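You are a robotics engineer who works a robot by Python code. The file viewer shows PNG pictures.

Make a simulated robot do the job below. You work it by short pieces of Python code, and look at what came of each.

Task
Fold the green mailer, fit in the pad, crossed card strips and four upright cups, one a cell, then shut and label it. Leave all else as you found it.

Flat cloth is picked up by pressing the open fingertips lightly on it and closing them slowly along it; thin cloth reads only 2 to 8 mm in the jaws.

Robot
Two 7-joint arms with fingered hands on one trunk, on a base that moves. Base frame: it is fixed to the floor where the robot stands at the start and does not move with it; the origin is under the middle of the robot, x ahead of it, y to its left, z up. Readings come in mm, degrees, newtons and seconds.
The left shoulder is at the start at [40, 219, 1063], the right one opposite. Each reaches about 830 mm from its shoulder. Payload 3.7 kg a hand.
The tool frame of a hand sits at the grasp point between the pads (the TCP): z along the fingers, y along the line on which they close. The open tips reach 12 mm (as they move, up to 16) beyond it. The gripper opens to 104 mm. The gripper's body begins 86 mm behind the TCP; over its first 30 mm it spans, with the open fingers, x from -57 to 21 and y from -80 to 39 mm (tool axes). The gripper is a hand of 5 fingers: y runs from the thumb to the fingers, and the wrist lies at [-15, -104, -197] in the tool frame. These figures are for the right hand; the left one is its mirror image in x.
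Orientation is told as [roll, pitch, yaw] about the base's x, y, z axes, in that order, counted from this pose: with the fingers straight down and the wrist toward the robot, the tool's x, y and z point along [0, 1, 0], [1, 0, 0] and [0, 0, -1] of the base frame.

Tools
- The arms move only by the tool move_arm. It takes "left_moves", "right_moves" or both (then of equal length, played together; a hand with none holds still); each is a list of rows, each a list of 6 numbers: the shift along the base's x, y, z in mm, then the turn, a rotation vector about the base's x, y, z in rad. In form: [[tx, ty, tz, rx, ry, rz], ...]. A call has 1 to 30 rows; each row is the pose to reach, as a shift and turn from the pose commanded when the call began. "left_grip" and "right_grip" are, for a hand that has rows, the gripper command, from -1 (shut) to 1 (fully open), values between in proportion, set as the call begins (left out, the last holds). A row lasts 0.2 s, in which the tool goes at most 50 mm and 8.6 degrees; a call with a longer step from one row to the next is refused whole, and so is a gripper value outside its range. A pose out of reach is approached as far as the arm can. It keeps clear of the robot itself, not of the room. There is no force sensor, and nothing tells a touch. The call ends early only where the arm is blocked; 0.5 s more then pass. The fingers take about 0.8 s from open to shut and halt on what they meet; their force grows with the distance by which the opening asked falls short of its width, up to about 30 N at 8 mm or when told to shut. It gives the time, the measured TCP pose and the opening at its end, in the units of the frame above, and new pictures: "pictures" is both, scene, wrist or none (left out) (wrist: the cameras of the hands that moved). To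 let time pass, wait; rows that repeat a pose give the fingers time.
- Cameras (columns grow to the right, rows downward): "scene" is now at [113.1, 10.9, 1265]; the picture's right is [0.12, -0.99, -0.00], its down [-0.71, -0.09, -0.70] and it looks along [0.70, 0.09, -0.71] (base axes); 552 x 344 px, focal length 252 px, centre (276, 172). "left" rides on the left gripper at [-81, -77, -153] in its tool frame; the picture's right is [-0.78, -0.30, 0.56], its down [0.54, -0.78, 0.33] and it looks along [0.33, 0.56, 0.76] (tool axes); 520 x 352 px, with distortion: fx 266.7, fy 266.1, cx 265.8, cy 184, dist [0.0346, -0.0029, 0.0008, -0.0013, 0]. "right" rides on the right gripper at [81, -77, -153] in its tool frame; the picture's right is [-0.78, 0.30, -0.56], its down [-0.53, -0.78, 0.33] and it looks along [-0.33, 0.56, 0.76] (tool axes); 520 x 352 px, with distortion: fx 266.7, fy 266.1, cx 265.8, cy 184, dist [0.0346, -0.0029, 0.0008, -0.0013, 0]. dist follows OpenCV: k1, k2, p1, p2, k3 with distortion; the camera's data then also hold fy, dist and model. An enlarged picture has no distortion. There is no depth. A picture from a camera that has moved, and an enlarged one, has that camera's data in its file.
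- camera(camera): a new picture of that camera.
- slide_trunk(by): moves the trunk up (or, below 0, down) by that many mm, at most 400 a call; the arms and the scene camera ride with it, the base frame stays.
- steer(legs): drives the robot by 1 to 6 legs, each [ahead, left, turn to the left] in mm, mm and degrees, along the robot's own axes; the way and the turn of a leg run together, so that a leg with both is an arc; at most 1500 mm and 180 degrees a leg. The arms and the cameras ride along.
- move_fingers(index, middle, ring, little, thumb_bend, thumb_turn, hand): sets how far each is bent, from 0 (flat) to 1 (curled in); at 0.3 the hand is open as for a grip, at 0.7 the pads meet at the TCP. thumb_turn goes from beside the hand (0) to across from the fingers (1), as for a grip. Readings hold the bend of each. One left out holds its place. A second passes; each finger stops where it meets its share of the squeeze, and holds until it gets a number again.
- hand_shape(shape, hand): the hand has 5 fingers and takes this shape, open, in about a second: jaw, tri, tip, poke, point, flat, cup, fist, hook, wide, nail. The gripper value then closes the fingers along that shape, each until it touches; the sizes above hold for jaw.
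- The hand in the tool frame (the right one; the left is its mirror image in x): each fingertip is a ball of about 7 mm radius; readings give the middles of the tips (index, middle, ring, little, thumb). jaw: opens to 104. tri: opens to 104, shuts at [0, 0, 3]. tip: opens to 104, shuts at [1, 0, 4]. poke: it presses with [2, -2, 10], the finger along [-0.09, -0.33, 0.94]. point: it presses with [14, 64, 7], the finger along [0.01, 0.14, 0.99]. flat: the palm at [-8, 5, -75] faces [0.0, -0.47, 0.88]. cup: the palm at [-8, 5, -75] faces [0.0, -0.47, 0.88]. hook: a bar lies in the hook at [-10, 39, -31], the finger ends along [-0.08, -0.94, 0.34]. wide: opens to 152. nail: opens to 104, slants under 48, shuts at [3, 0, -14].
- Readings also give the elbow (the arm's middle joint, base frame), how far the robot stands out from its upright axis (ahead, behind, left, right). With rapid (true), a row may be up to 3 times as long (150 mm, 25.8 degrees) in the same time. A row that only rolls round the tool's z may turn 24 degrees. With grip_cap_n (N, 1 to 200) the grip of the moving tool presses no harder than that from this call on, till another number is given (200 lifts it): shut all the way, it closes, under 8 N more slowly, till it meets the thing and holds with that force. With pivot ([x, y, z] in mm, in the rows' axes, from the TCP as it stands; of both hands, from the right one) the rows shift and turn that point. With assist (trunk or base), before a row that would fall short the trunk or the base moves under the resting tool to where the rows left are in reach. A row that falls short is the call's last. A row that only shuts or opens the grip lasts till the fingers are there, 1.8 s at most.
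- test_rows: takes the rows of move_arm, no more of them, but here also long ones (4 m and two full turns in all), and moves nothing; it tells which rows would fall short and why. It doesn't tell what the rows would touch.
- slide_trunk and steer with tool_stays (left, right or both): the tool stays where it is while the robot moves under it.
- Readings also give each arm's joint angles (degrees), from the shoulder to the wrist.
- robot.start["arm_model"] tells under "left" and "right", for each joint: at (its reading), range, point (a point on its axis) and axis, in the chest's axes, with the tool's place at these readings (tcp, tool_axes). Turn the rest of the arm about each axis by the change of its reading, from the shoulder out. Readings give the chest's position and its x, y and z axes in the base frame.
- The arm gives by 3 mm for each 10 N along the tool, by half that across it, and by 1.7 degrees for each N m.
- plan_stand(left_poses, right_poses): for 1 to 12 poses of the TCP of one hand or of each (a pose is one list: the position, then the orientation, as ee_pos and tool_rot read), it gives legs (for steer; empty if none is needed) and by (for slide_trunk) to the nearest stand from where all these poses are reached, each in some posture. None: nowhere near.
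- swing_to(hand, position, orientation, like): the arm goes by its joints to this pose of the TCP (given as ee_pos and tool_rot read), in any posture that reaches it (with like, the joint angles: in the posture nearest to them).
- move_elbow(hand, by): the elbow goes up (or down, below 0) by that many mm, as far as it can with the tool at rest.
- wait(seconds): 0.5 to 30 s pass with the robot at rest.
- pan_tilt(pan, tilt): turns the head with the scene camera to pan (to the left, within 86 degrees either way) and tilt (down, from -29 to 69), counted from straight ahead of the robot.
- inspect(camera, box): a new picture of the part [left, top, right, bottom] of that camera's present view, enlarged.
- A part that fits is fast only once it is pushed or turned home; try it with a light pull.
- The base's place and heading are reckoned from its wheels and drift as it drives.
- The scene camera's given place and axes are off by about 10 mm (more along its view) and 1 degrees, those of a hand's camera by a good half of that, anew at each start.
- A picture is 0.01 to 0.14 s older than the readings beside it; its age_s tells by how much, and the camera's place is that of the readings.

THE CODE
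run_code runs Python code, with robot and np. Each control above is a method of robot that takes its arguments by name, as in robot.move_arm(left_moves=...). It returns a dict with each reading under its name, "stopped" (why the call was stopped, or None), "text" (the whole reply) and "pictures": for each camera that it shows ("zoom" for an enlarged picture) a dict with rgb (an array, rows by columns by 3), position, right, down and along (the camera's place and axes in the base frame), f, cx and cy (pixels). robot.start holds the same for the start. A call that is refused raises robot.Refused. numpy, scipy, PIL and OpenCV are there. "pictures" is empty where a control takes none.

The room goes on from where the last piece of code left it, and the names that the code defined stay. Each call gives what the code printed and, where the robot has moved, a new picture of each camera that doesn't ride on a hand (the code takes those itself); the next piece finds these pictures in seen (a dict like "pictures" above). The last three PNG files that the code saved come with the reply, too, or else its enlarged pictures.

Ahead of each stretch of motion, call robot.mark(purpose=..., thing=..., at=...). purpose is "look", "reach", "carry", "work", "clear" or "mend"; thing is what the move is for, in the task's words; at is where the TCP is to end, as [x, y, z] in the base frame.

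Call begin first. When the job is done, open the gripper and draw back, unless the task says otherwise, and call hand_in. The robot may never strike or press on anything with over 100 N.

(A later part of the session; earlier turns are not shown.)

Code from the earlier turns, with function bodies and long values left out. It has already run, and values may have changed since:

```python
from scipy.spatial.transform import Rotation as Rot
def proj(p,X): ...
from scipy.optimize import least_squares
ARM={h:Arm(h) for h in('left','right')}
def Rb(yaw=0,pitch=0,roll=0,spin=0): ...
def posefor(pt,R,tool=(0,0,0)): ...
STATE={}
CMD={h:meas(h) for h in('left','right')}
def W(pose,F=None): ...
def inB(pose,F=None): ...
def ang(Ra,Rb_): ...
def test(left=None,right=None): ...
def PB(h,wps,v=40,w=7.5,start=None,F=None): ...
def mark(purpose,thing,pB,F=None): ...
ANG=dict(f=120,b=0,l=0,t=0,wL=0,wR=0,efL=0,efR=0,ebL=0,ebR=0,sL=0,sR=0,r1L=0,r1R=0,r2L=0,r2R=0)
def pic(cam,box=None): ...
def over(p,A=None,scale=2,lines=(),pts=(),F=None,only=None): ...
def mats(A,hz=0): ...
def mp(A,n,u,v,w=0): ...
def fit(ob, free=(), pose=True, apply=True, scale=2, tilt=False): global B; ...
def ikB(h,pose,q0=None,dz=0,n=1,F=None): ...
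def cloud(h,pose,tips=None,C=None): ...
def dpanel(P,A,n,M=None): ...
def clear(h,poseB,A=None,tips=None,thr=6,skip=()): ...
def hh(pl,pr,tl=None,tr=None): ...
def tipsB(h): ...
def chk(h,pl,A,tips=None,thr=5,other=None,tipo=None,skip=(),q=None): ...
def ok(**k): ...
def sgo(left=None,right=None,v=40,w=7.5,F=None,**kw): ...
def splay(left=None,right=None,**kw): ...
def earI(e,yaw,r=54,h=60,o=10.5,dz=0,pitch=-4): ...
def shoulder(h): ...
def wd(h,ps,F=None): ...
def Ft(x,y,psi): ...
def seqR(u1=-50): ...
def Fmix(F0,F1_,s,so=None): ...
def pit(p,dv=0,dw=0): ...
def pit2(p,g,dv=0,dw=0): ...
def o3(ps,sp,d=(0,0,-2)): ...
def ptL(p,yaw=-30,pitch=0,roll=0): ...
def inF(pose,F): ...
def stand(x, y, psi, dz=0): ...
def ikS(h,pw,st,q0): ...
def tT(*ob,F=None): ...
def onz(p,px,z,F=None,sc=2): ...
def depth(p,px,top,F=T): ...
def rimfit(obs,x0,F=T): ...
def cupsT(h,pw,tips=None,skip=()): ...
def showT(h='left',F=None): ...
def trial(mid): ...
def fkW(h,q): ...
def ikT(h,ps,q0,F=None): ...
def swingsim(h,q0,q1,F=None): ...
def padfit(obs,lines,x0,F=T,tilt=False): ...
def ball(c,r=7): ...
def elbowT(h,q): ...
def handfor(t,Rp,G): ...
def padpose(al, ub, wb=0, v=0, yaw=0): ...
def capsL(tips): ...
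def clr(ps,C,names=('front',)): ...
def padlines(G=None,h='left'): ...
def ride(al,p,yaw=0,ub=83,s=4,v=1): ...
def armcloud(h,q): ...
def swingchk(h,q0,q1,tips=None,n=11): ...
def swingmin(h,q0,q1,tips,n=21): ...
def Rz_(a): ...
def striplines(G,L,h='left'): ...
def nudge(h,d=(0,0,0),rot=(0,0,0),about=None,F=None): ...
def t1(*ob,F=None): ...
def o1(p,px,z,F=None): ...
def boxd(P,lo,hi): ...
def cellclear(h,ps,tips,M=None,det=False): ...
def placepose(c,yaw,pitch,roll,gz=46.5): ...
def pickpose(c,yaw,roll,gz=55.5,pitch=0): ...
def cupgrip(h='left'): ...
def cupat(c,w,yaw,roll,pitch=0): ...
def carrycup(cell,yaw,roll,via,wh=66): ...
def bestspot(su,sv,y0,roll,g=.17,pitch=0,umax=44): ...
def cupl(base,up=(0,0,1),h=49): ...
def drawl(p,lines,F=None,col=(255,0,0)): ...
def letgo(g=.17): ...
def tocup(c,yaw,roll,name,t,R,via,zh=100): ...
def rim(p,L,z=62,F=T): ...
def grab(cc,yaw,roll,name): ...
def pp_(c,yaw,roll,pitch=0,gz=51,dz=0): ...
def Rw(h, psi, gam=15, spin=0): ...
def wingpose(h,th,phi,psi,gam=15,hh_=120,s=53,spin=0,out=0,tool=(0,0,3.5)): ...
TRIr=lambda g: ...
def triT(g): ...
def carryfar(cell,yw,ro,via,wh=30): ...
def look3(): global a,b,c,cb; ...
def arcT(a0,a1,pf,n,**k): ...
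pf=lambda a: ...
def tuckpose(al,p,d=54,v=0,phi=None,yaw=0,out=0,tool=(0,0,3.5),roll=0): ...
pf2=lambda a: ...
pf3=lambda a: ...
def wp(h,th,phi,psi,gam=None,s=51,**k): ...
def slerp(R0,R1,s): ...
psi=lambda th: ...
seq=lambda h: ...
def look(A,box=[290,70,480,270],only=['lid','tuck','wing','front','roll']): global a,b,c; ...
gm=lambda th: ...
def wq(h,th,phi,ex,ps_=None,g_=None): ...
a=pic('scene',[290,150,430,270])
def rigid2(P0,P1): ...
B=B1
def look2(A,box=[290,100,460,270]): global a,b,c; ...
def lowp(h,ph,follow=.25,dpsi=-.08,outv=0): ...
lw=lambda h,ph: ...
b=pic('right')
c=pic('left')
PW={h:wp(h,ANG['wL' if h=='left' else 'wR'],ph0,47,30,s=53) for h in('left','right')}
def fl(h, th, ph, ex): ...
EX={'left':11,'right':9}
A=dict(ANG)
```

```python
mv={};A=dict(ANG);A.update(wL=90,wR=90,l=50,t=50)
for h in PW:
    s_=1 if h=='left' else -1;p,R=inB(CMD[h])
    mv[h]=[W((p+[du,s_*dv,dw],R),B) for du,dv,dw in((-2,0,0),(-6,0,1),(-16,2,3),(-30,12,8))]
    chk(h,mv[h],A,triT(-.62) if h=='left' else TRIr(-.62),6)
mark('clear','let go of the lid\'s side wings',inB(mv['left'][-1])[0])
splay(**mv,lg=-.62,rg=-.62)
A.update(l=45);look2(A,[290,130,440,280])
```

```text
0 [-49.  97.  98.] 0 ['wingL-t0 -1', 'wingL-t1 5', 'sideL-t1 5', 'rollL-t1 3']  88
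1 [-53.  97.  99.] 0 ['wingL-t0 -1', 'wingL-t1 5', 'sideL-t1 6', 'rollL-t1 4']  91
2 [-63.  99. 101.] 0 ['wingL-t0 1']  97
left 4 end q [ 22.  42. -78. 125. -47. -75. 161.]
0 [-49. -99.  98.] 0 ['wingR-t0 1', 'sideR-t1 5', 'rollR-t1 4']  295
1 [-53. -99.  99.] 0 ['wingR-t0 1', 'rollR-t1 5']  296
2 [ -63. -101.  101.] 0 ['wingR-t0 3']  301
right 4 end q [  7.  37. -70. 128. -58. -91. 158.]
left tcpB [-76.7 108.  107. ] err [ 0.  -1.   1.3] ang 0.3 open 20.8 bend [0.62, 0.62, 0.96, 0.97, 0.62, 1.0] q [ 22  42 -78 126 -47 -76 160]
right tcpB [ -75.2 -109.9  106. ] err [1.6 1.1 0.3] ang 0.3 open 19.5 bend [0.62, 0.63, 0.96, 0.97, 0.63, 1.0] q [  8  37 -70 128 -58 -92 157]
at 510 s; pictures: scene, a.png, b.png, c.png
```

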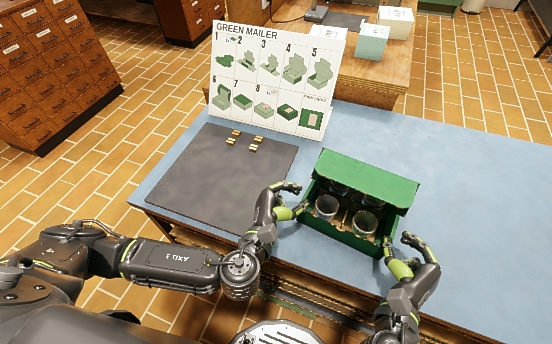

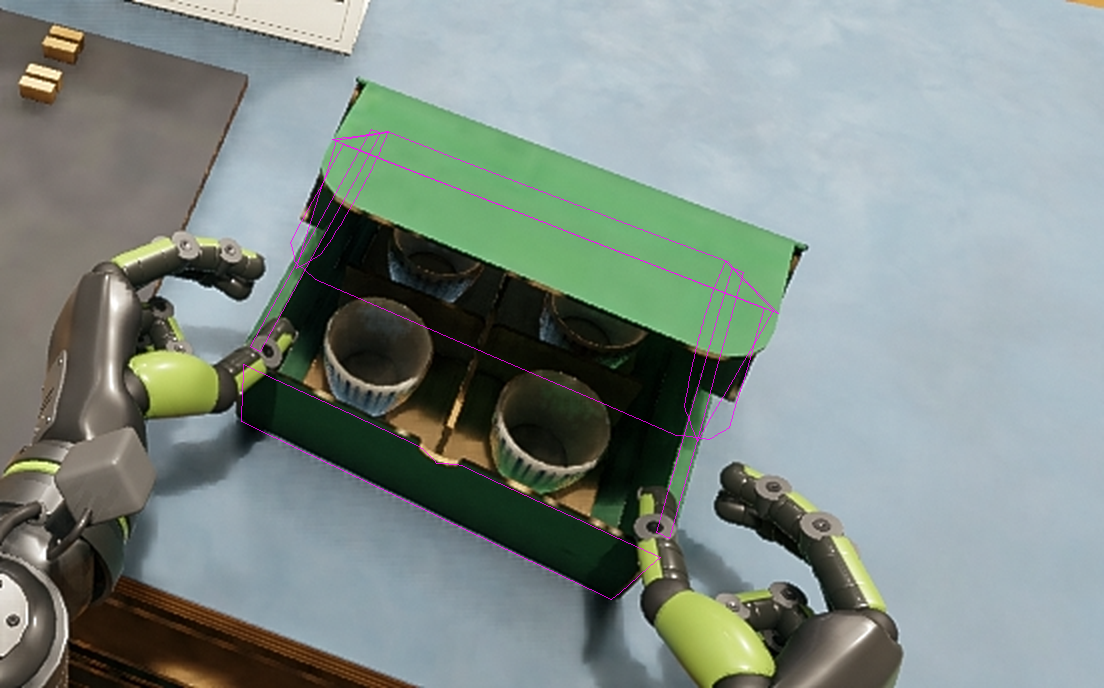

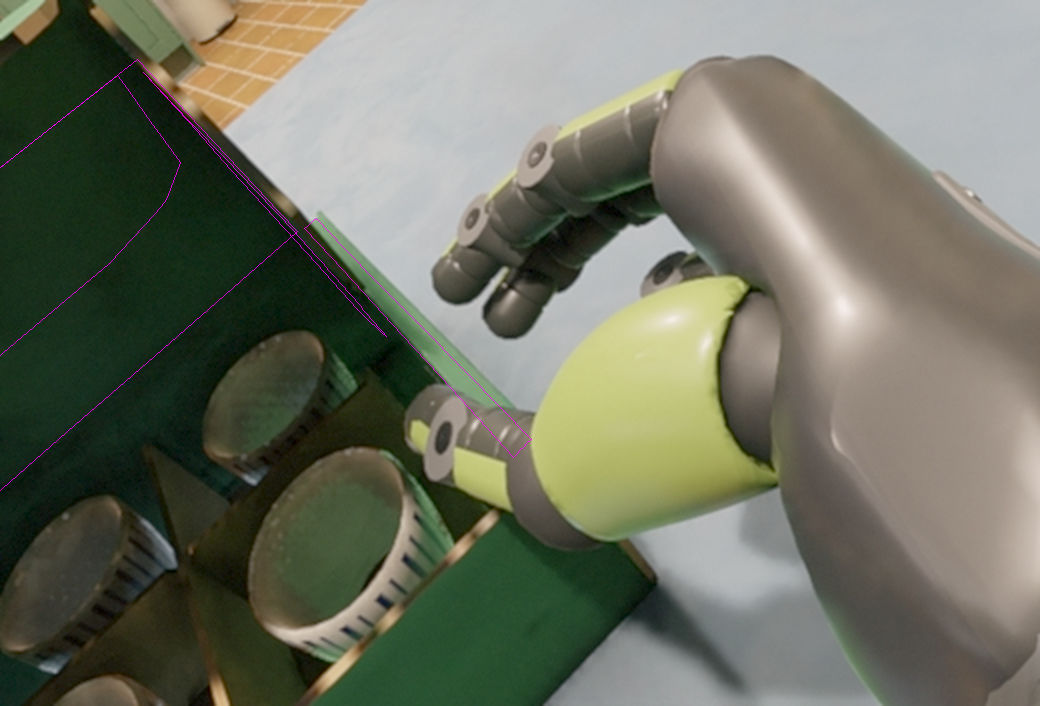

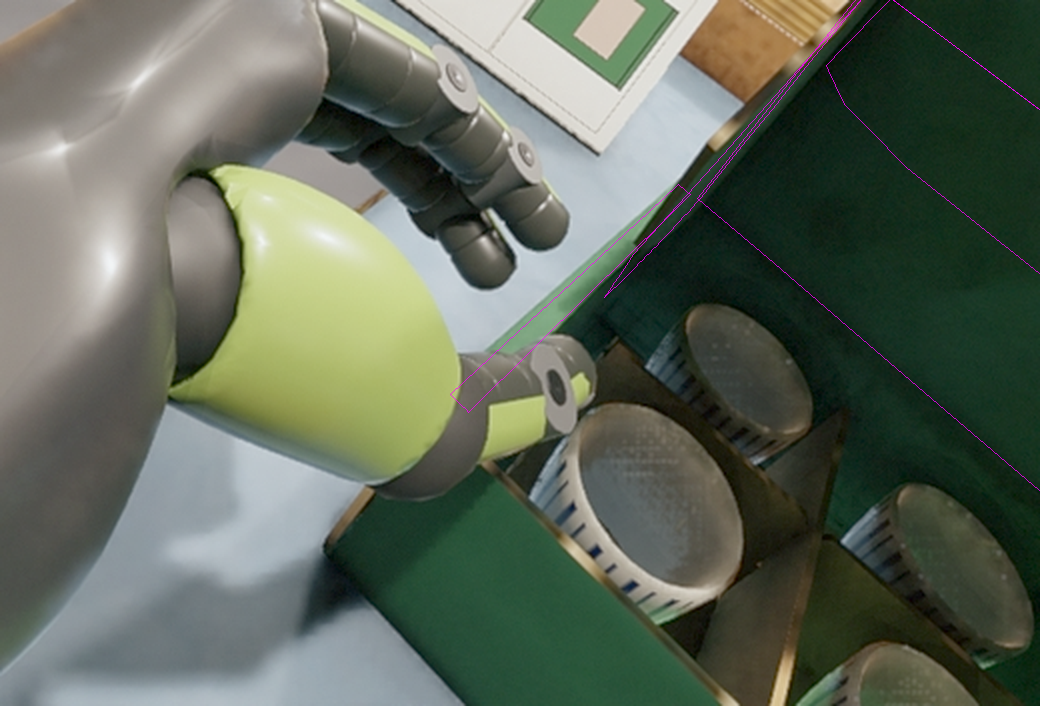

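```python
ANG.update(wL=87,wR=87,l=33,t=50)
fit([(a,'lid',(330.5,97.5,-1.2),(360,81)),(a,'lid',(330.5,-97.5,-1.2),(805,247)),(a,'wingR',(237.5,-165,-1.2),(731,400)),(a,'wingL',(237.5,165,-1.2),(304,218)),(c,'wingL',(300,165,-1.2),(714,145)),(c,'wingL',(237.5,165,-1.2),(638,243)),(b,'wingR',(300,-165,-1.2),(291,212)),(b,'wingR',(237.5,-165,-1.2),(361,287)),(a,'tuck',(400,-75,-1),(703,355)),(a,'tuck',(400,75,-1),(352,207))],free=('wL','wR','l','t'),pose=False)
b=pic('right',[190,160,290,250]);b['rgb']=(255*(b['rgb']/255.)**.5).astype(np.uint8);over(b,ANG,only=['wing','roll']).save('b.png')
c=pic('left',[270,130,380,240]);c['rgb']=(255*(c['rgb']/255.)**.5).astype(np.uint8);over(c,ANG,only=['wing','roll']).save('c.png')
a['rgb']=(255*(a['rgb']/255.)**.6).astype(np.uint8);over(a,ANG,only=['lid','wing','front','roll','tuck']).save('a.png')
```

```text
shift [0. 0.] turn 0.0 {'wL': np.float64(87.6), 'wR': np.float64(86.3), 'l': np.float64(34.3), 't': np.float64(59.6)} res [3.7 3.5 9.8 8.3 4.2 2.7 4.2 1.7 4.5 3.9]
at 510 s; pictures: b.png, c.png, a.png
```

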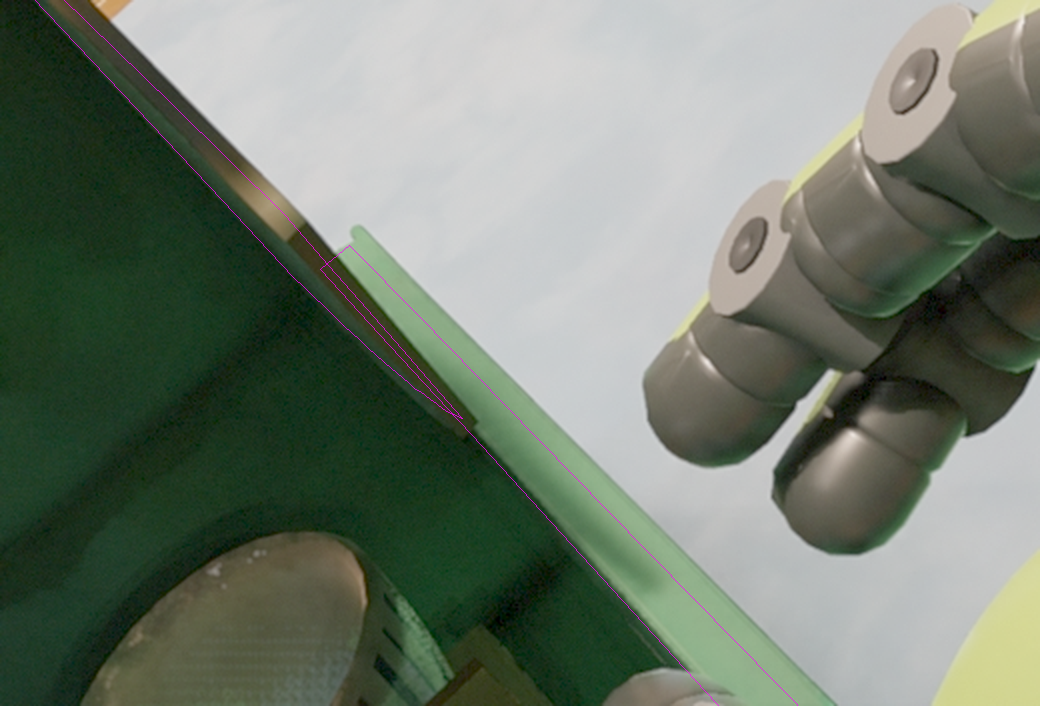

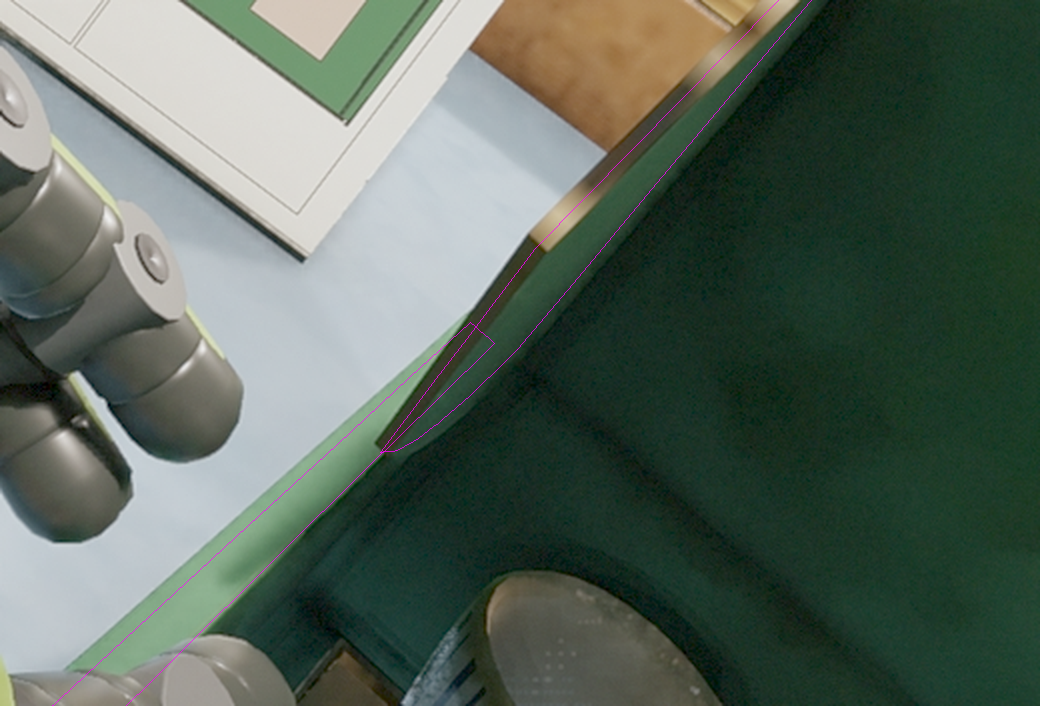

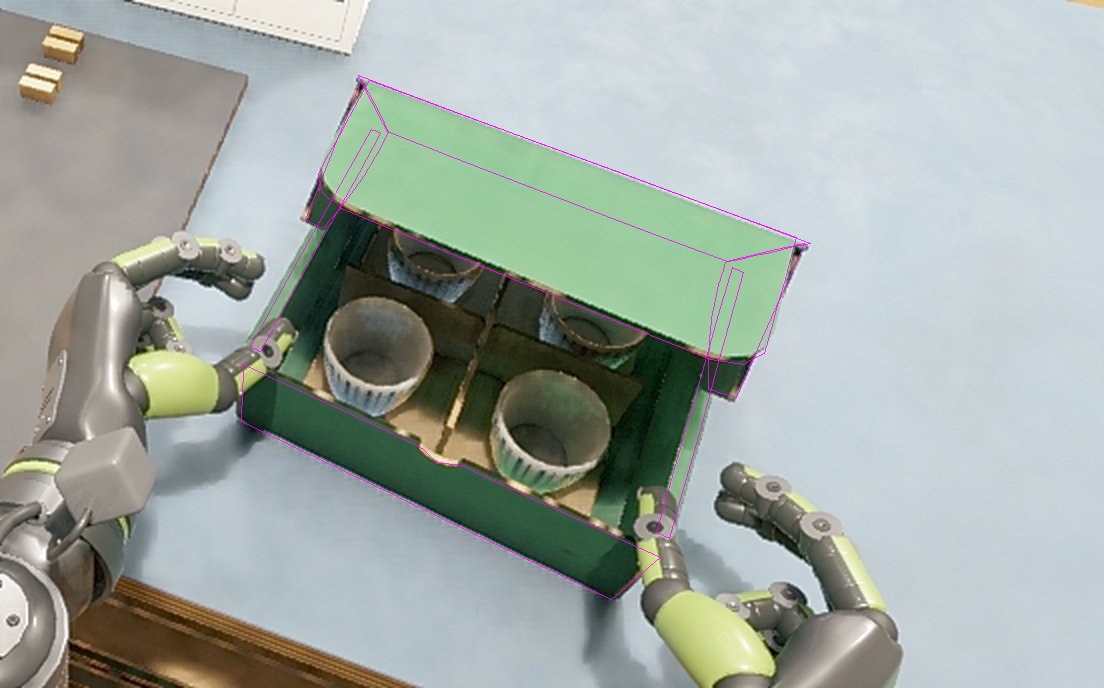

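```python
ANG.update(l=34.8,t=53)
def Aof(ph,al): 
    A=dict(ANG);A.update(l=ph+90-ANG['b'],t=al,wL=89,wR=89);return A
TC=np.array([[8.4,6.8,4.1],[-8.4,6.8,4.2],[-25.5,-5.5,-66],[-37,-5.5,-71],[0,-6.8,2.8]])
def holdp(ph,r=72,v=-30,yaw=72,tilt=None,pen=1.0,tips=TC):
    A=Aof(ph,53);tilt=(12*(90-ph)/55) if tilt is None else tilt
    R=Rot.from_euler('y',tilt,degrees=True).as_matrix()@Rb(yaw,0,0)
    n=mats(A)['lid'][:3,:3]@[0,0,-1];t=tips[[0,1,4]]@R.T;k=np.argmin(t@n)
    c0=mp(A,'lid',165+r,v,-2.5)
    p=c0-R@np.array([0,0,4.]);p=p+n*(7-pen-(p+t[k]-c0)@n)
    return p,R
qq=np.array(STATE['right_joint angles'])
p,R=inB(CMD['right']);h0=holdp(35,pen=-14)
plR=PB('right',[(p+[-8,-34,16],R,30),(np.array([-35,-165,175.]),slerp(R,h0[1],.45)),(np.array([40,-125,205.]),slerp(R,h0[1],.85)),(h0[0]+[10,-25,18],h0[1],30),h0+(18,)],42,7.8)
qq=chk('right',plR,ANG,TC,12)
for ph in(35,48,62,75,90):
    ps=holdp(ph);qq,e=ikB('right',ps,qq);print(ph,ps[0].round(),qq.round(),round(e,1),clear('right',ps,Aof(ph,60),TC,10))
PK=np.array([[-2.6,.3,3.4],[10,-7,-62],[25,-6,-64],[37,-6,-70],[-3,-25,-30.]])
def pokep(ph,al,d=44,v=12,yaw=-25,pitch=None,pen=1.0):
    pitch=30+(al-53)*.45 if pitch is None else pitch
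    return posefor(mp(Aof(ph,al),'tuck',330.5+d,v,-2.5-7+pen),Rb(yaw,pitch,0),PK[0])
p,R=inB(CMD['left']);k0=pokep(62,53,pen=-20);kw_=(np.array([-135,40,215.]),k0[1])
plL=PB('left',[(p+[-10,34,16],R,30),(np.array([-125,125,175.]),slerp(R,k0[1],.5)),kw_+(30,)],42,7.8)
ql=chk('left',plL,ANG,triT(-.62),15)
for ph,al in((62,53),(62,75),(62,100),(72,100)):
    ps=pokep(ph,al);ql,e=ikB('left',ps,ql);print(ph,al,ps[0].round(),ql.round(),round(e,1),wd('left',ps),clear('left',ps,Aof(ph,al),PK,10),hh(ps,holdp(ph),PK,TC))
print(test(left=plL,right=plR)[:100])
```

```text
right 26 end q [ 83.  32. -89.  75. 108. -58. -23.]
35 [ 56. -30. 149.] [ 82.  33. -90.  79. 107. -57. -21.] 0.0 ['lid-f0 10', 'lid-t0 -1', 'lid-t1 9', 'lid-t4 2', 'lid-th 7']
48 [ 41. -30. 140.] [ 82.  36. -92.  86. 102. -52. -16.] 0.0 ['lid-t0 -1', 'lid-t1 7', 'lid-t4 2', 'lid-th 9']
62 [ 28. -30. 126.] [ 82.  38. -94.  92.  96. -47. -12.] 0.0 ['lid-t0 -1', 'lid-t1 4', 'lid-t4 1']
75 [ 19. -30. 111.] [ 81.  39. -96.  95.  90. -43.  -8.] 0.0 ['lid-t0 -1', 'lid-t1 2', 'lid-t4 1']
90 [ 14. -30.  91.] [ 80.  39. -99.  98.  82. -39.  -3.] 0.0 ['lid-t0 -1', 'lid-t1 -1', 'lid-t4 -0']
7 [-124.  129.  170.] 8 []  159
8 [-125.  124.  176.] 15 []  167
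9 [-126.  117.  182.] 21 []  175
10 [-128.  108.  188.] 27 []  186
11 [-129.   98.  194.] 32 []  197
12 [-131.   85.  200.] 37 []  210
13 [-132.   71.  205.] 41 []  223
14 [-134.   56.  210.] 43 []  238
15 [-135.   40.  215.] 42 []  253
left 16 end q [ -1. -21. -12. 142.  13. -90. -28.]
62 53 [-104.   15.  148.] [-16. -19. -18. 138.  10. -67. -33.] 0.0 257 ['tuck-t0 -1'] f0-cam 102
62 75 [-98.  15. 132.] [-21. -11. -17. 133.  23. -47. -38.] 0.0 280 ['tuck-t0 -1'] t0-t0 108
62 100 [-83.  16. 119.] [-20.   0. -19. 124.  41. -24. -46.] 0.2 321 ['tuck-f0 8', 'tuck-t0 -1'] t0-t0 94
72 100 [-88.  16.  89.] [-20.   5. -22. 120.  46. -16. -48.] 0.1 342 ['front-t0 5', 'lid-f2 7', 'tuck-f0 6', 'tuck-f1 9', 'tuck-f2 5', 'tuck-f3 9', 'tuck-t0 -1'] t0-t0 93
left hand would fall short: row 9, 10, 11, 12, 13, 14, 15, 16, 17, 18, 19, 20, 21, 22, 23, 24, 25, 2
at 510 s; pictures: scene
```

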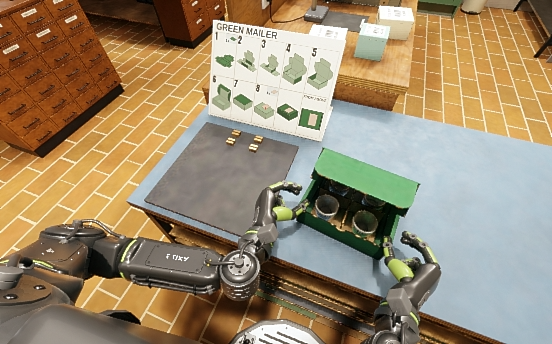

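```python
TCL=TC*[-1,1,1]
def pokep(ph,al,R,d=38,v=12,pen=1.0):
    A=Aof(ph,al);n=mats(A)['tuck'][:3,:3]@[0,0,-1];t=TCL[[0,1,4]]@R.T;k=np.argmin(t@n)
    c0=mp(A,'tuck',330.5+d,v,-2.5);p=c0-R@np.array([0,0,4.]);p=p+n*(7-pen-(p+t[k]-c0)@n)
    return p,R
def mind(h,ps,A,tips,skipt=True):
    P,Rr,N=cloud(h,ps,tips);M=mats(A);o=(99,'')
    for n in('lid','tuck','front','rollL','rollR','wingL','wingR'):
        d,_=dpanel(P,A,n,M);d=d-Rr
        if n=='tuck': d[np.isin(N,['t0','t1','t4'])]=99
        if d.min()<o[0]: o=(round(float(d.min()),1),n+'-'+N[d.argmin()])
    return o
Rl=inB(CMD['left'])[1];ql0=np.array(STATE['left_joint angles']);out=[]
for yaw in(-50,-35,-20,-5):
    for pi in(50,60,70,80):
        for sp in(-75,-50,-25,0):
            R=Rb(yaw,pi,0,sp);q=ql0;em=0;cm=(99,'');qs=[]
            for s in(.3,.6,1): q,e=ikB('left',(np.array([-125,12+100*(1-s),110+60*s]),slerp(Rl,R,s)),q);em=max(em,e)
            for ph,al in((62,53),(62,78),(62,100),(70,100)):
                ps=pokep(ph,al,R);q,e=ikB('left',ps,q);em=max(em,e);cm=min(cm,mind('left',ps,Aof(ph,al),TCL));qs.append(q)
            rg_=ARM['left'].rng;mg=np.minimum(np.array(qs)-rg_[:,0],rg_[:,1]-np.array(qs)).min()
            if em<1 and cm[0]>0: out.append((round(ang(Rl,R)),yaw,pi,sp,cm,round(mg),q.round().astype(int).tolist()))
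for o in sorted(out)[:25]: print(o)
```

```text
(10, -35, 70, -75, (3.8, 'tuck-f3'), 15, [21, 29, -85, 118, -59, -77, 153])
(12, -20, 70, -75, (8.1, 'tuck-f0'), 18, [18, 18, -83, 112, -63, -93, 150])
(14, -35, 60, -75, (4.1, 'tuck-f0'), 11, [23, 28, -83, 123, -47, -82, 140])
(14, -20, 60, -75, (7.1, 'tuck-f0'), 12, [19, 16, -81, 117, -54, -97, 139])
(17, -20, 80, -75, (5.6, 'tuck-f2'), 10, [16, 18, -84, 106, -73, -90, 162])
(22, -35, 50, -75, (3.0, 'tuck-f0'), 9, [26, 25, -81, 127, -36, -89, 128])
(22, -20, 50, -75, (5.9, 'tuck-f0'), 6, [19, 13, -76, 120, -46, -101, 126])
(25, -50, 60, -75, (0.7, 'tuck-f1'), 8, [28, 38, -84, 126, -40, -63, 142])
(25, -5, 70, -75, (9.4, 'front-t1'), 5, [16, 7, -81, 103, -68, -105, 149])
(26, -5, 60, -75, (9.5, 'front-t1'), 6, [12, 4, -74, 108, -64, -104, 137])
(28, -5, 80, -75, (7.6, 'tuck-f1'), 9, [14, 7, -81, 96, -76, -103, 160])
(30, -5, 50, -75, (8.3, 'tuck-f0'), 5, [8, 0, -67, 111, -62, -104, 123])
(31, -20, 70, -50, (3.3, 'tuck-th'), 24, [22, 23, -89, 109, -74, -87, 140])
(32, -20, 60, -50, (6.6, 'tuck-th'), 18, [24, 23, -88, 116, -62, -88, 129])
(34, -5, 60, -50, (4.1, 'tuck-th'), 9, [21, 12, -87, 108, -66, -103, 126])
(35, -35, 70, -50, (5.0, 'tuck-th'), 20, [25, 33, -90, 114, -74, -71, 148])
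(35, -20, 50, -50, (5.0, 'tuck-f0'), 14, [26, 22, -87, 121, -50, -92, 118])
(35, -5, 50, -50, (6.9, 'tuck-f0'), 6, [20, 11, -82, 114, -58, -104, 115])
(35, -5, 70, -50, (0.9, 'tuck-th'), 12, [19, 12, -87, 102, -75, -100, 135])
(36, -35, 60, -50, (4.5, 'tuck-f1'), 14, [27, 34, -90, 120, -59, -71, 134])
(36, -35, 80, -50, (0.5, 'tuck-f3'), 11, [23, 31, -91, 105, -86, -73, 161])
(40, -35, 50, -50, (2.9, 'tuck-f1'), 9, [31, 33, -88, 126, -44, -75, 121])
(43, -50, 70, -50, (2.2, 'tuck-f1'), 12, [29, 41, -90, 114, -78, -53, 160])
(45, -50, 60, -50, (1.3, 'tuck-f1'), 13, [32, 43, -89, 121, -60, -51, 142])
(49, -50, 50, -50, (0.2, 'tuck-f1'), 9, [36, 43, -89, 126, -41, -54, 124])
at 510 s; pictures: none, as the robot has not moved
```

```python
RK=Rb(-20,70,0,-75)
Rr0=inB(CMD['right'])[1]
def mind2(ps,A):
    P,Rr,N=cloud('right',ps,TC);M=mats(A);o=(99,'')
    for n in('lid','tuck','rollR','wingR'):
        d,_=dpanel(P,A,n,M);d=d-Rr
        if n=='lid': d[np.isin(N,['t0','t1','t4'])]=99
        if d.min()<o[0]: o=(round(float(d.min()),1),n+'-'+N[d.argmin()])
    return o
for yaw in(15,30,45,60,72):
    for ti in(5,15,25):
        q=np.array(STATE['right_joint angles']);h0=holdp(35,r=78,yaw=yaw,tilt=ti)
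        for s in(.25,.5,.75): q,e=ikB('right',(np.array([-75+120*s,-150,110+100*s]),slerp(Rr0,h0[1],s)),q)
        q,e=ikB('right',h0,q);h1=holdp(70,r=78,yaw=yaw,tilt=ti*.4);q1,e1=ikB('right',h1,q)
        print(yaw,ti,round(ang(Rr0,h0[1])),mind2(h0,Aof(35,53)),mind2(h1,Aof(70,100)),q.round(),round(e+e1,1),hh(pokep(62,53,RK),holdp(62,r=78,yaw=yaw,tilt=ti*.5),TCL,TC))
```

```text
15 5 95 (-5.4, 'lid-th') (5.8, 'lid-th') [ 68.  30. -71. 102.  45. -84.  61.] 0.1 t0-th 88
15 15 99 (-1.8, 'lid-th') (7.1, 'lid-th') [ 71.  28. -70.  93.  57. -85.  56.] 0.0 t0-th 92
15 25 103 (1.8, 'lid-th') (8.3, 'lid-th') [ 73.  25. -70.  83.  67. -87.  50.] 0.3 t0-th 96
30 5 104 (-4.5, 'lid-th') (6.2, 'lid-th') [ 72.  34. -76. 101.  55. -71.  47.] 0.1 t0-th 91
30 15 107 (-1.0, 'lid-th') (7.4, 'lid-th') [ 74.  32. -75.  92.  67. -73.  40.] 0.0 t0-th 96
30 25 110 (2.4, 'lid-th') (8.5, 'lid-th') [ 75.  29. -75.  82.  78. -77.  34.] 0.3 t0-th 100
45 5 114 (-2.8, 'lid-th') (6.9, 'lid-th') [ 77.  37. -82.  98.  67. -60.  29.] 0.1 t0-th 96
45 15 116 (0.4, 'lid-th') (8.2, 'lid-th') [ 78.  34. -82.  89.  81. -63.  22.] 0.1 t0-th 101
45 25 118 (3.5, 'lid-th') (9.5, 'lid-th') [ 78.  30. -81.  78.  92. -69.  15.] 0.2 t0-th 105
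60 5 125 (0.6, 'lid-th') (9.1, 'lid-th') [ 85.  38. -93.  93.  87. -49.   6.] 0.2 t0-th 103
60 15 126 (3.5, 'lid-th') (9.9, 'lid-th') [ 85.  34. -92.  83. 100. -55.  -2.] 0.1 t0-th 107
60 25 127 (6.3, 'lid-th') (10.7, 'lid-th') [ 84.  30. -92.  72. 111. -63.  -9.] 0.0 t0-t0 110
72 5 134 (5.2, 'lid-th') (11.0, 'lid-th') [  96.   34. -111.   87.  113.  -40.  -20.] 0.1 t0-f0 104
72 15 134 (7.4, 'lid-th') (11.4, 'lid-th') [  96.   30. -112.   77.  129.  -48.  -29.] 0.3 t0-f0 106
72 25 135 (9.3, 'lid-th') (11.8, 'lid-th') [ 103.   20. -133.   65.  -18.   54.  135.] 0.0 t0-f0 107
at 510 s; pictures: none, as the robot has not moved
```

```python
hp=lambda ph,pen=1.0: holdp(ph,r=78,v=-30,yaw=60,tilt=16*(90-ph)/55,pen=pen)
p,R=inB(CMD['right']);h0=hp(35,-10)
plR=PB('right',[(p+[-8,-34,16],R,30),(np.array([-35,-160,170.]),slerp(R,h0[1],.45)),(np.array([45,-120,195.]),slerp(R,h0[1],.85)),(h0[0]+[12,-22,14],h0[1],30),h0+(18,)],45,8.2)
qq=chk('right',plR,ANG,TC,8)
p,R=inB(CMD['left'])
plL=PB('left',[(p+[-14,14,8],R,12),(np.array([-125,122,140.]),slerp(R,RK,.5),12),(np.array([-142,70,178.]),RK,12)],12,7.8)
ql=chk('left',plL,ANG,TCL,12)
print(len(plL),len(plR))
mark('reach','the lid, to press it down',h0[0])
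splay(left=plL,right=plR,lg=-1,rg=-1,grip_cap_n=30)
print(np.array(STATE['right_fingertips']))
mark('work','press the lid down',hp(62)[0])
splay(right=[W(hp(ph,2),B) for ph in(35,40,46,52,58,62)])
print(tipsB('right')[[0,1,4]])
A=Aof(62,53);look2(A,[290,130,440,280])
```

```text
6 [ -62. -155.  154.] 2 []  370
right 24 end q [ 80.  33. -83.  79.  97. -62.  -4.]
left 11 end q [ 15.  29. -83. 136. -66. -99. 139.]
11 24
left tcpB [-141.8   69.8  178.3] err [ 0.2 -0.2  0.3] ang 0.3 open 0.1 bend [0.71, 0.72, 1.0, 1.0, 0.74, 1.0] q [ 12  28 -81 137 -67 -96 137]
right tcpB [ 60.8 -27.9 158.6] err [ 0.5  2.1 -0.5] ang 0.2 open 0.0 bend [0.71, 0.72, 1.0, 1.0, 0.73, 1.0] q [ 80  32 -83  80  97 -62  -3]
[[  8.3  -0.1   3.4]
 [ -9.9   0.6   2.2]
 [-24.9  -5.2 -66. ]
 [-35.2  -5.7 -70.3]
 [ -0.1   2.8  -0.4]]
right tcpB [ 22.7 -29.8 127.6] err [0.9 0.2 0.5] ang 0.4 open 0.0 bend [0.71, 0.72, 1.0, 1.0, 0.72, 1.0] q [ 77  39 -87  97  82 -53   9]
[[ 15.  -25.2 125.9]
 [ 30.4 -34.5 124.2]
 [ 23.3 -25.5 126.5]]
at 517 s; pictures: scene, a.png, b.png, c.png
```

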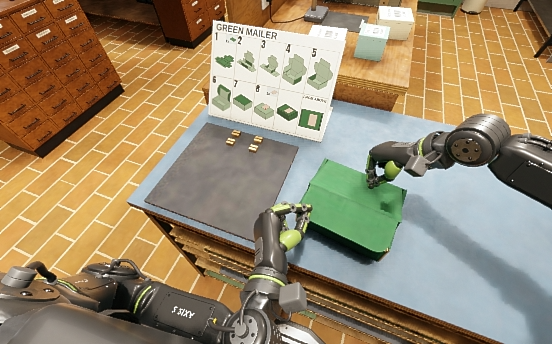

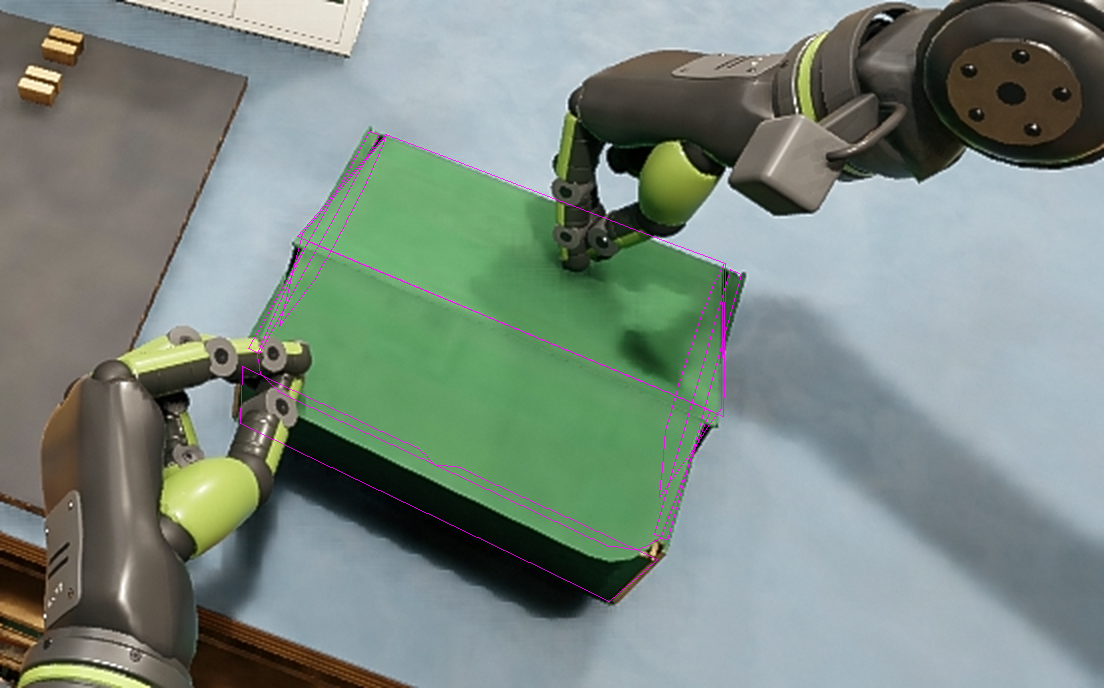

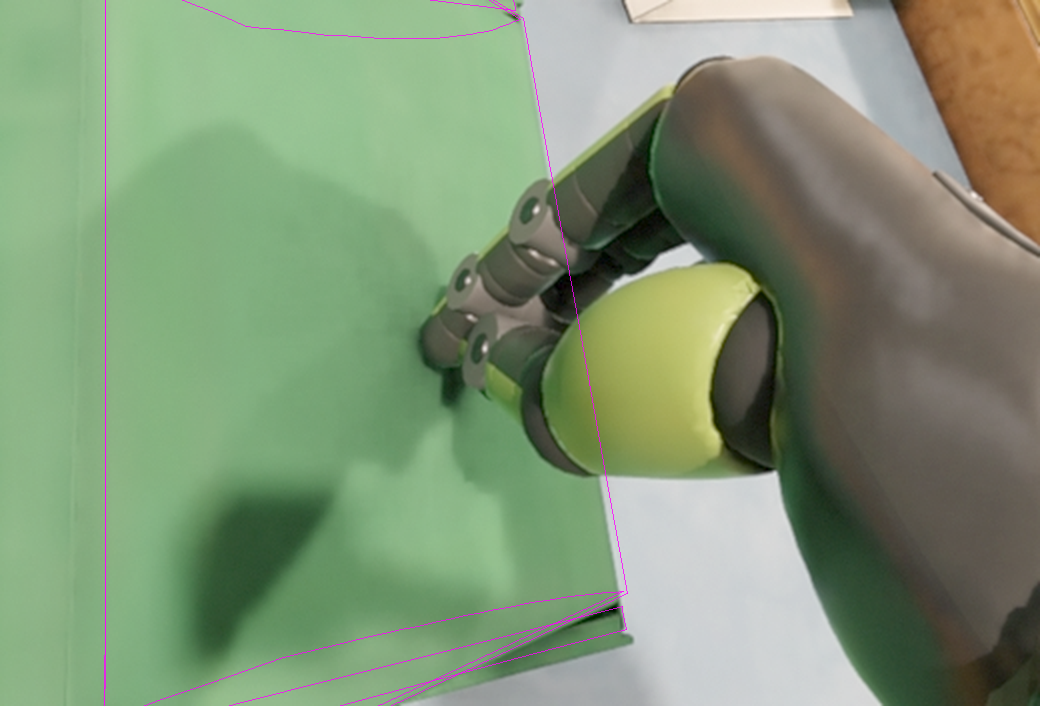

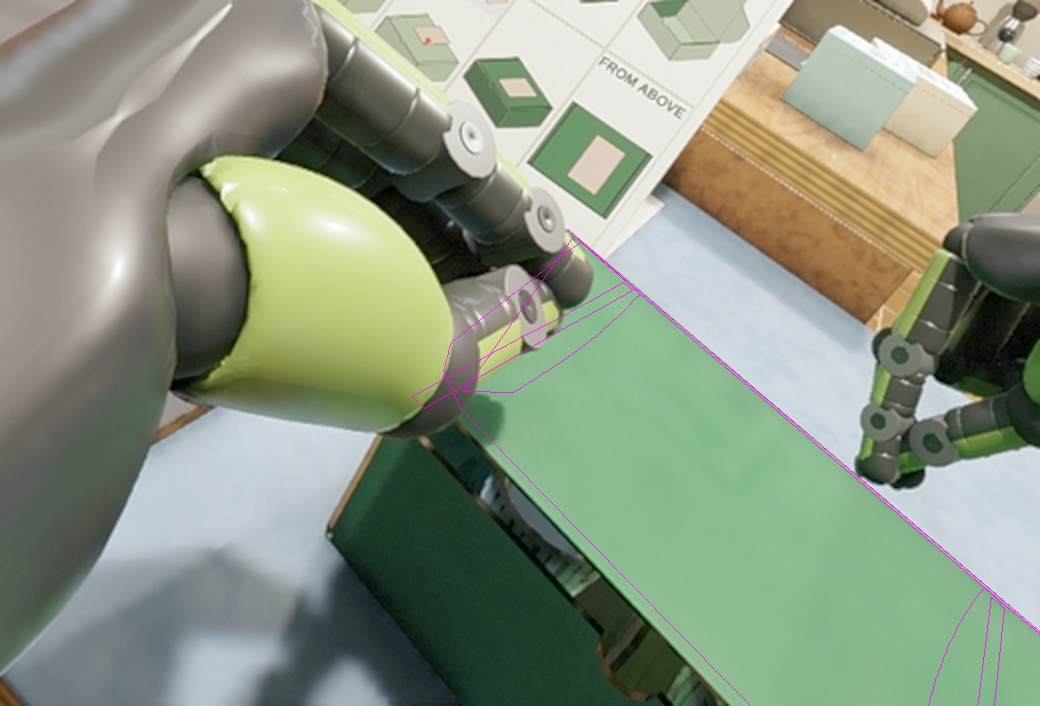

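```python
TCL=np.array(STATE['left_fingertips']);TCr=np.array(STATE['right_fingertips']);print(TCL)
ANG.update(Aof(63,53))
fit([(a,'lid',(330.5,97.5,-1.5),(295,244)),(a,'lid',(330.5,-97.5,-1.5),(714,424)),(a,'tuck',(400,-75,-2),(583,555)),(a,'front',(-86.3,-105),(612,603))],free=('l','t'),pose=False)
ph1=ANG['l']+.3
p,R=inB(CMD['left'])
k0=pokep(ph1,ANG['t'],RK,d=40,pen=-12)
plL=PB('left',[(k0[0]+[-8,14,10],RK,25),k0+(18,)],25,7.8)
FS=[(ph1,ANG['t'],1),(ph1,62,2),(ph1,73,2.5),(ph1,84,3),(ph1,94,3.5),(ph1,101,4)]
seqL=[W(pokep(ph,al,RK,d=40,pen=pe),B) for ph,al,pe in FS]
print([inB(x)[0].round().tolist() for x in plL+seqL]);print(test(left=plL+seqL)[:60])
for al in(85,95,101): print(al,mp(Aof(ph1,al),'tuck',400,0,-2.5).round(1))
print(mp(ANG,'front',-163,0))
```

```text
[[ -9.3   1.3   3.7]
 [  9.4  -0.1   2.6]
 [ 25.2  -3.7 -65.6]
 [ 36.5  -5.4 -69.8]
 [ -0.2  -1.2   1.2]]
shift [0. 0.] turn 0.0 {'l': np.float64(64.6), 't': np.float64(67.4)} res [2.4 2.3 6.4 1.3]
[[-134.0, 52.0, 167.0], [-127.0, 36.0, 158.0], [-120.0, 24.0, 149.0], [-114.0, 13.0, 142.0], [-105.0, 13.0, 132.0], [-107.0, 13.0, 136.0], [-102.0, 13.0, 127.0], [-95.0, 13.0, 120.0], [-87.0, 13.0, 115.0], [-83.0, 13.0, 113.0]]
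every row is in reach
left fingertips at the last pose, as n
85 [-101.    0.   90.]
95 [-90.2   0.   84.5]
101 [-83.3   0.   82.1]
[-93.29   0.    76.38]
at 517 s; pictures: scene
```

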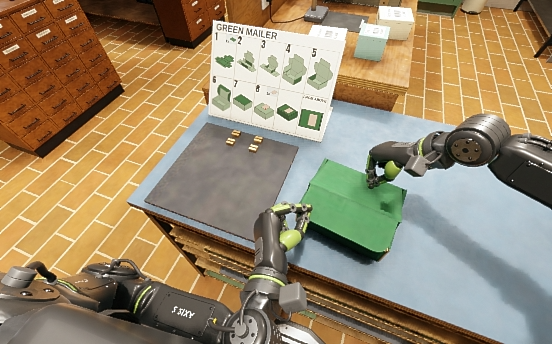

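```python
def linefit(obs,pts,free,x0):
    def rs(x):
        A=dict(ANG);A.update(zip(free,x));r=[]
        for p,n,q0,q1,pxs in obs:
            L=proj(p,B(np.array([mp(A,n,*q0),mp(A,n,*q1)])));d=(L[1]-L[0]);d/=np.linalg.norm(d)
            for px in pxs: e=np.array(px)/2-L[0];r.append(e[0]*d[1]-e[1]*d[0])
        for p,n,q,px in pts: r+=list(proj(p,B(mp(A,n,*q)))[0]-np.array(px)/2)
        return r
    s=least_squares(rs,x0);print(dict(zip(free,s.x.round(1))),s.fun.round(1));return s.x
x=linefit([(c,'tuck',(400,40,-1),(400,-40,-1),[(497,470),(705,700)]),(a,'tuck',(400,60,-2),(400,-60,-2),[(340,437),(560,545)])],[(a,'lid',(330.5,97.5,-1.5),(295,244)),(a,'lid',(330.5,-97.5,-1.5),(714,424))],('l','t'),[64,55])
bz=pic('right');over(bz,Aof(x[0]+.3,x[1]),only=['lid','tuck','front','roll']).save('b.png')
```

```text
{'l': np.float64(64.4), 't': np.float64(47.2)} [ 2.6 -1.8 -0.9 -2.9 -0.6  1.8  1.6  1.7]
at 517 s; pictures: b.png
```

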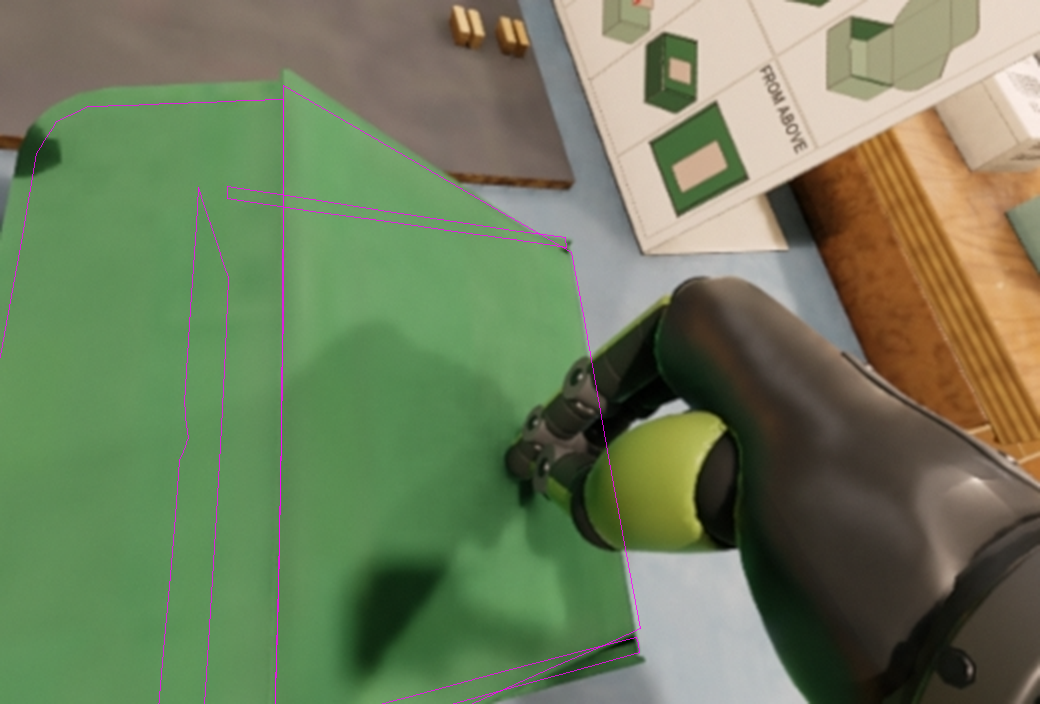

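```python
ph1=62.7
k0=pokep(ph1,50,RK,d=40,pen=-8)
FS=[(ph1,52,1),(ph1,62,2),(ph1,73,2.5),(ph1,84,3),(ph1,94,3.5),(ph1,101,4)]
plL=PB('left',[(k0[0]+[-12,18,8],RK,25),k0+(18,)],25,7.8)+[W(pokep(ph,al,RK,d=40,pen=pe),B) for ph,al,pe in FS]
mark('work','bend the tuck flap in over the front wall',inB(plL[-1])[0])
splay(left=plL,right=[W(hp(61,2),B),W(hp(60,2),B)])
print(tipsB('left')[[0,1,4]],tipsB('right')[[0,1,4]])
def look4(A):
    global a,b,c
    a=pic('scene',[285,150,425,275]);a['rgb']=(255*(a['rgb']/255.)**.7).astype(np.uint8);over(a,A,only=['lid','front','roll','tuck']).save('a.png')
    b=pic('right');over(b,A,only=['lid','front','roll','tuck']).save('b.png')
    c=pic('left',[150,120,500,352]);c['rgb']=(255*(c['rgb']/255.)**.6).astype(np.uint8);over(c,A,only=['lid','front','roll','tuck']).save('c.png')
look4(Aof(ph1,100))
```

```text
left tcpB [-80.2  13.  118.3] err [ 0.8 -0.3 -0.7] ang 0.3 open 0.1 bend [0.71, 0.72, 1.0, 1.0, 0.74, 1.0] q [ 16  17 -78 115 -63 -90 145]
right tcpB [ 25.1 -30.3 129.8] err [ 1.7 -0.3  0.4] ang 0.2 open 0.0 bend [0.72, 0.74, 1.0, 1.0, 0.74, 1.0] q [ 77  38 -86  96  83 -54   8]
[[-74.3   9.7 125.8]
 [-80.   15.4 108.9]
 [-79.6  11.5 117.8]] [[ 17.4 -25.7 128.2]
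 [ 31.6 -38.5 129.7]
 [ 28.5 -24.3 131.3]]
at 520 s; pictures: scene, a.png, b.png, c.png
```

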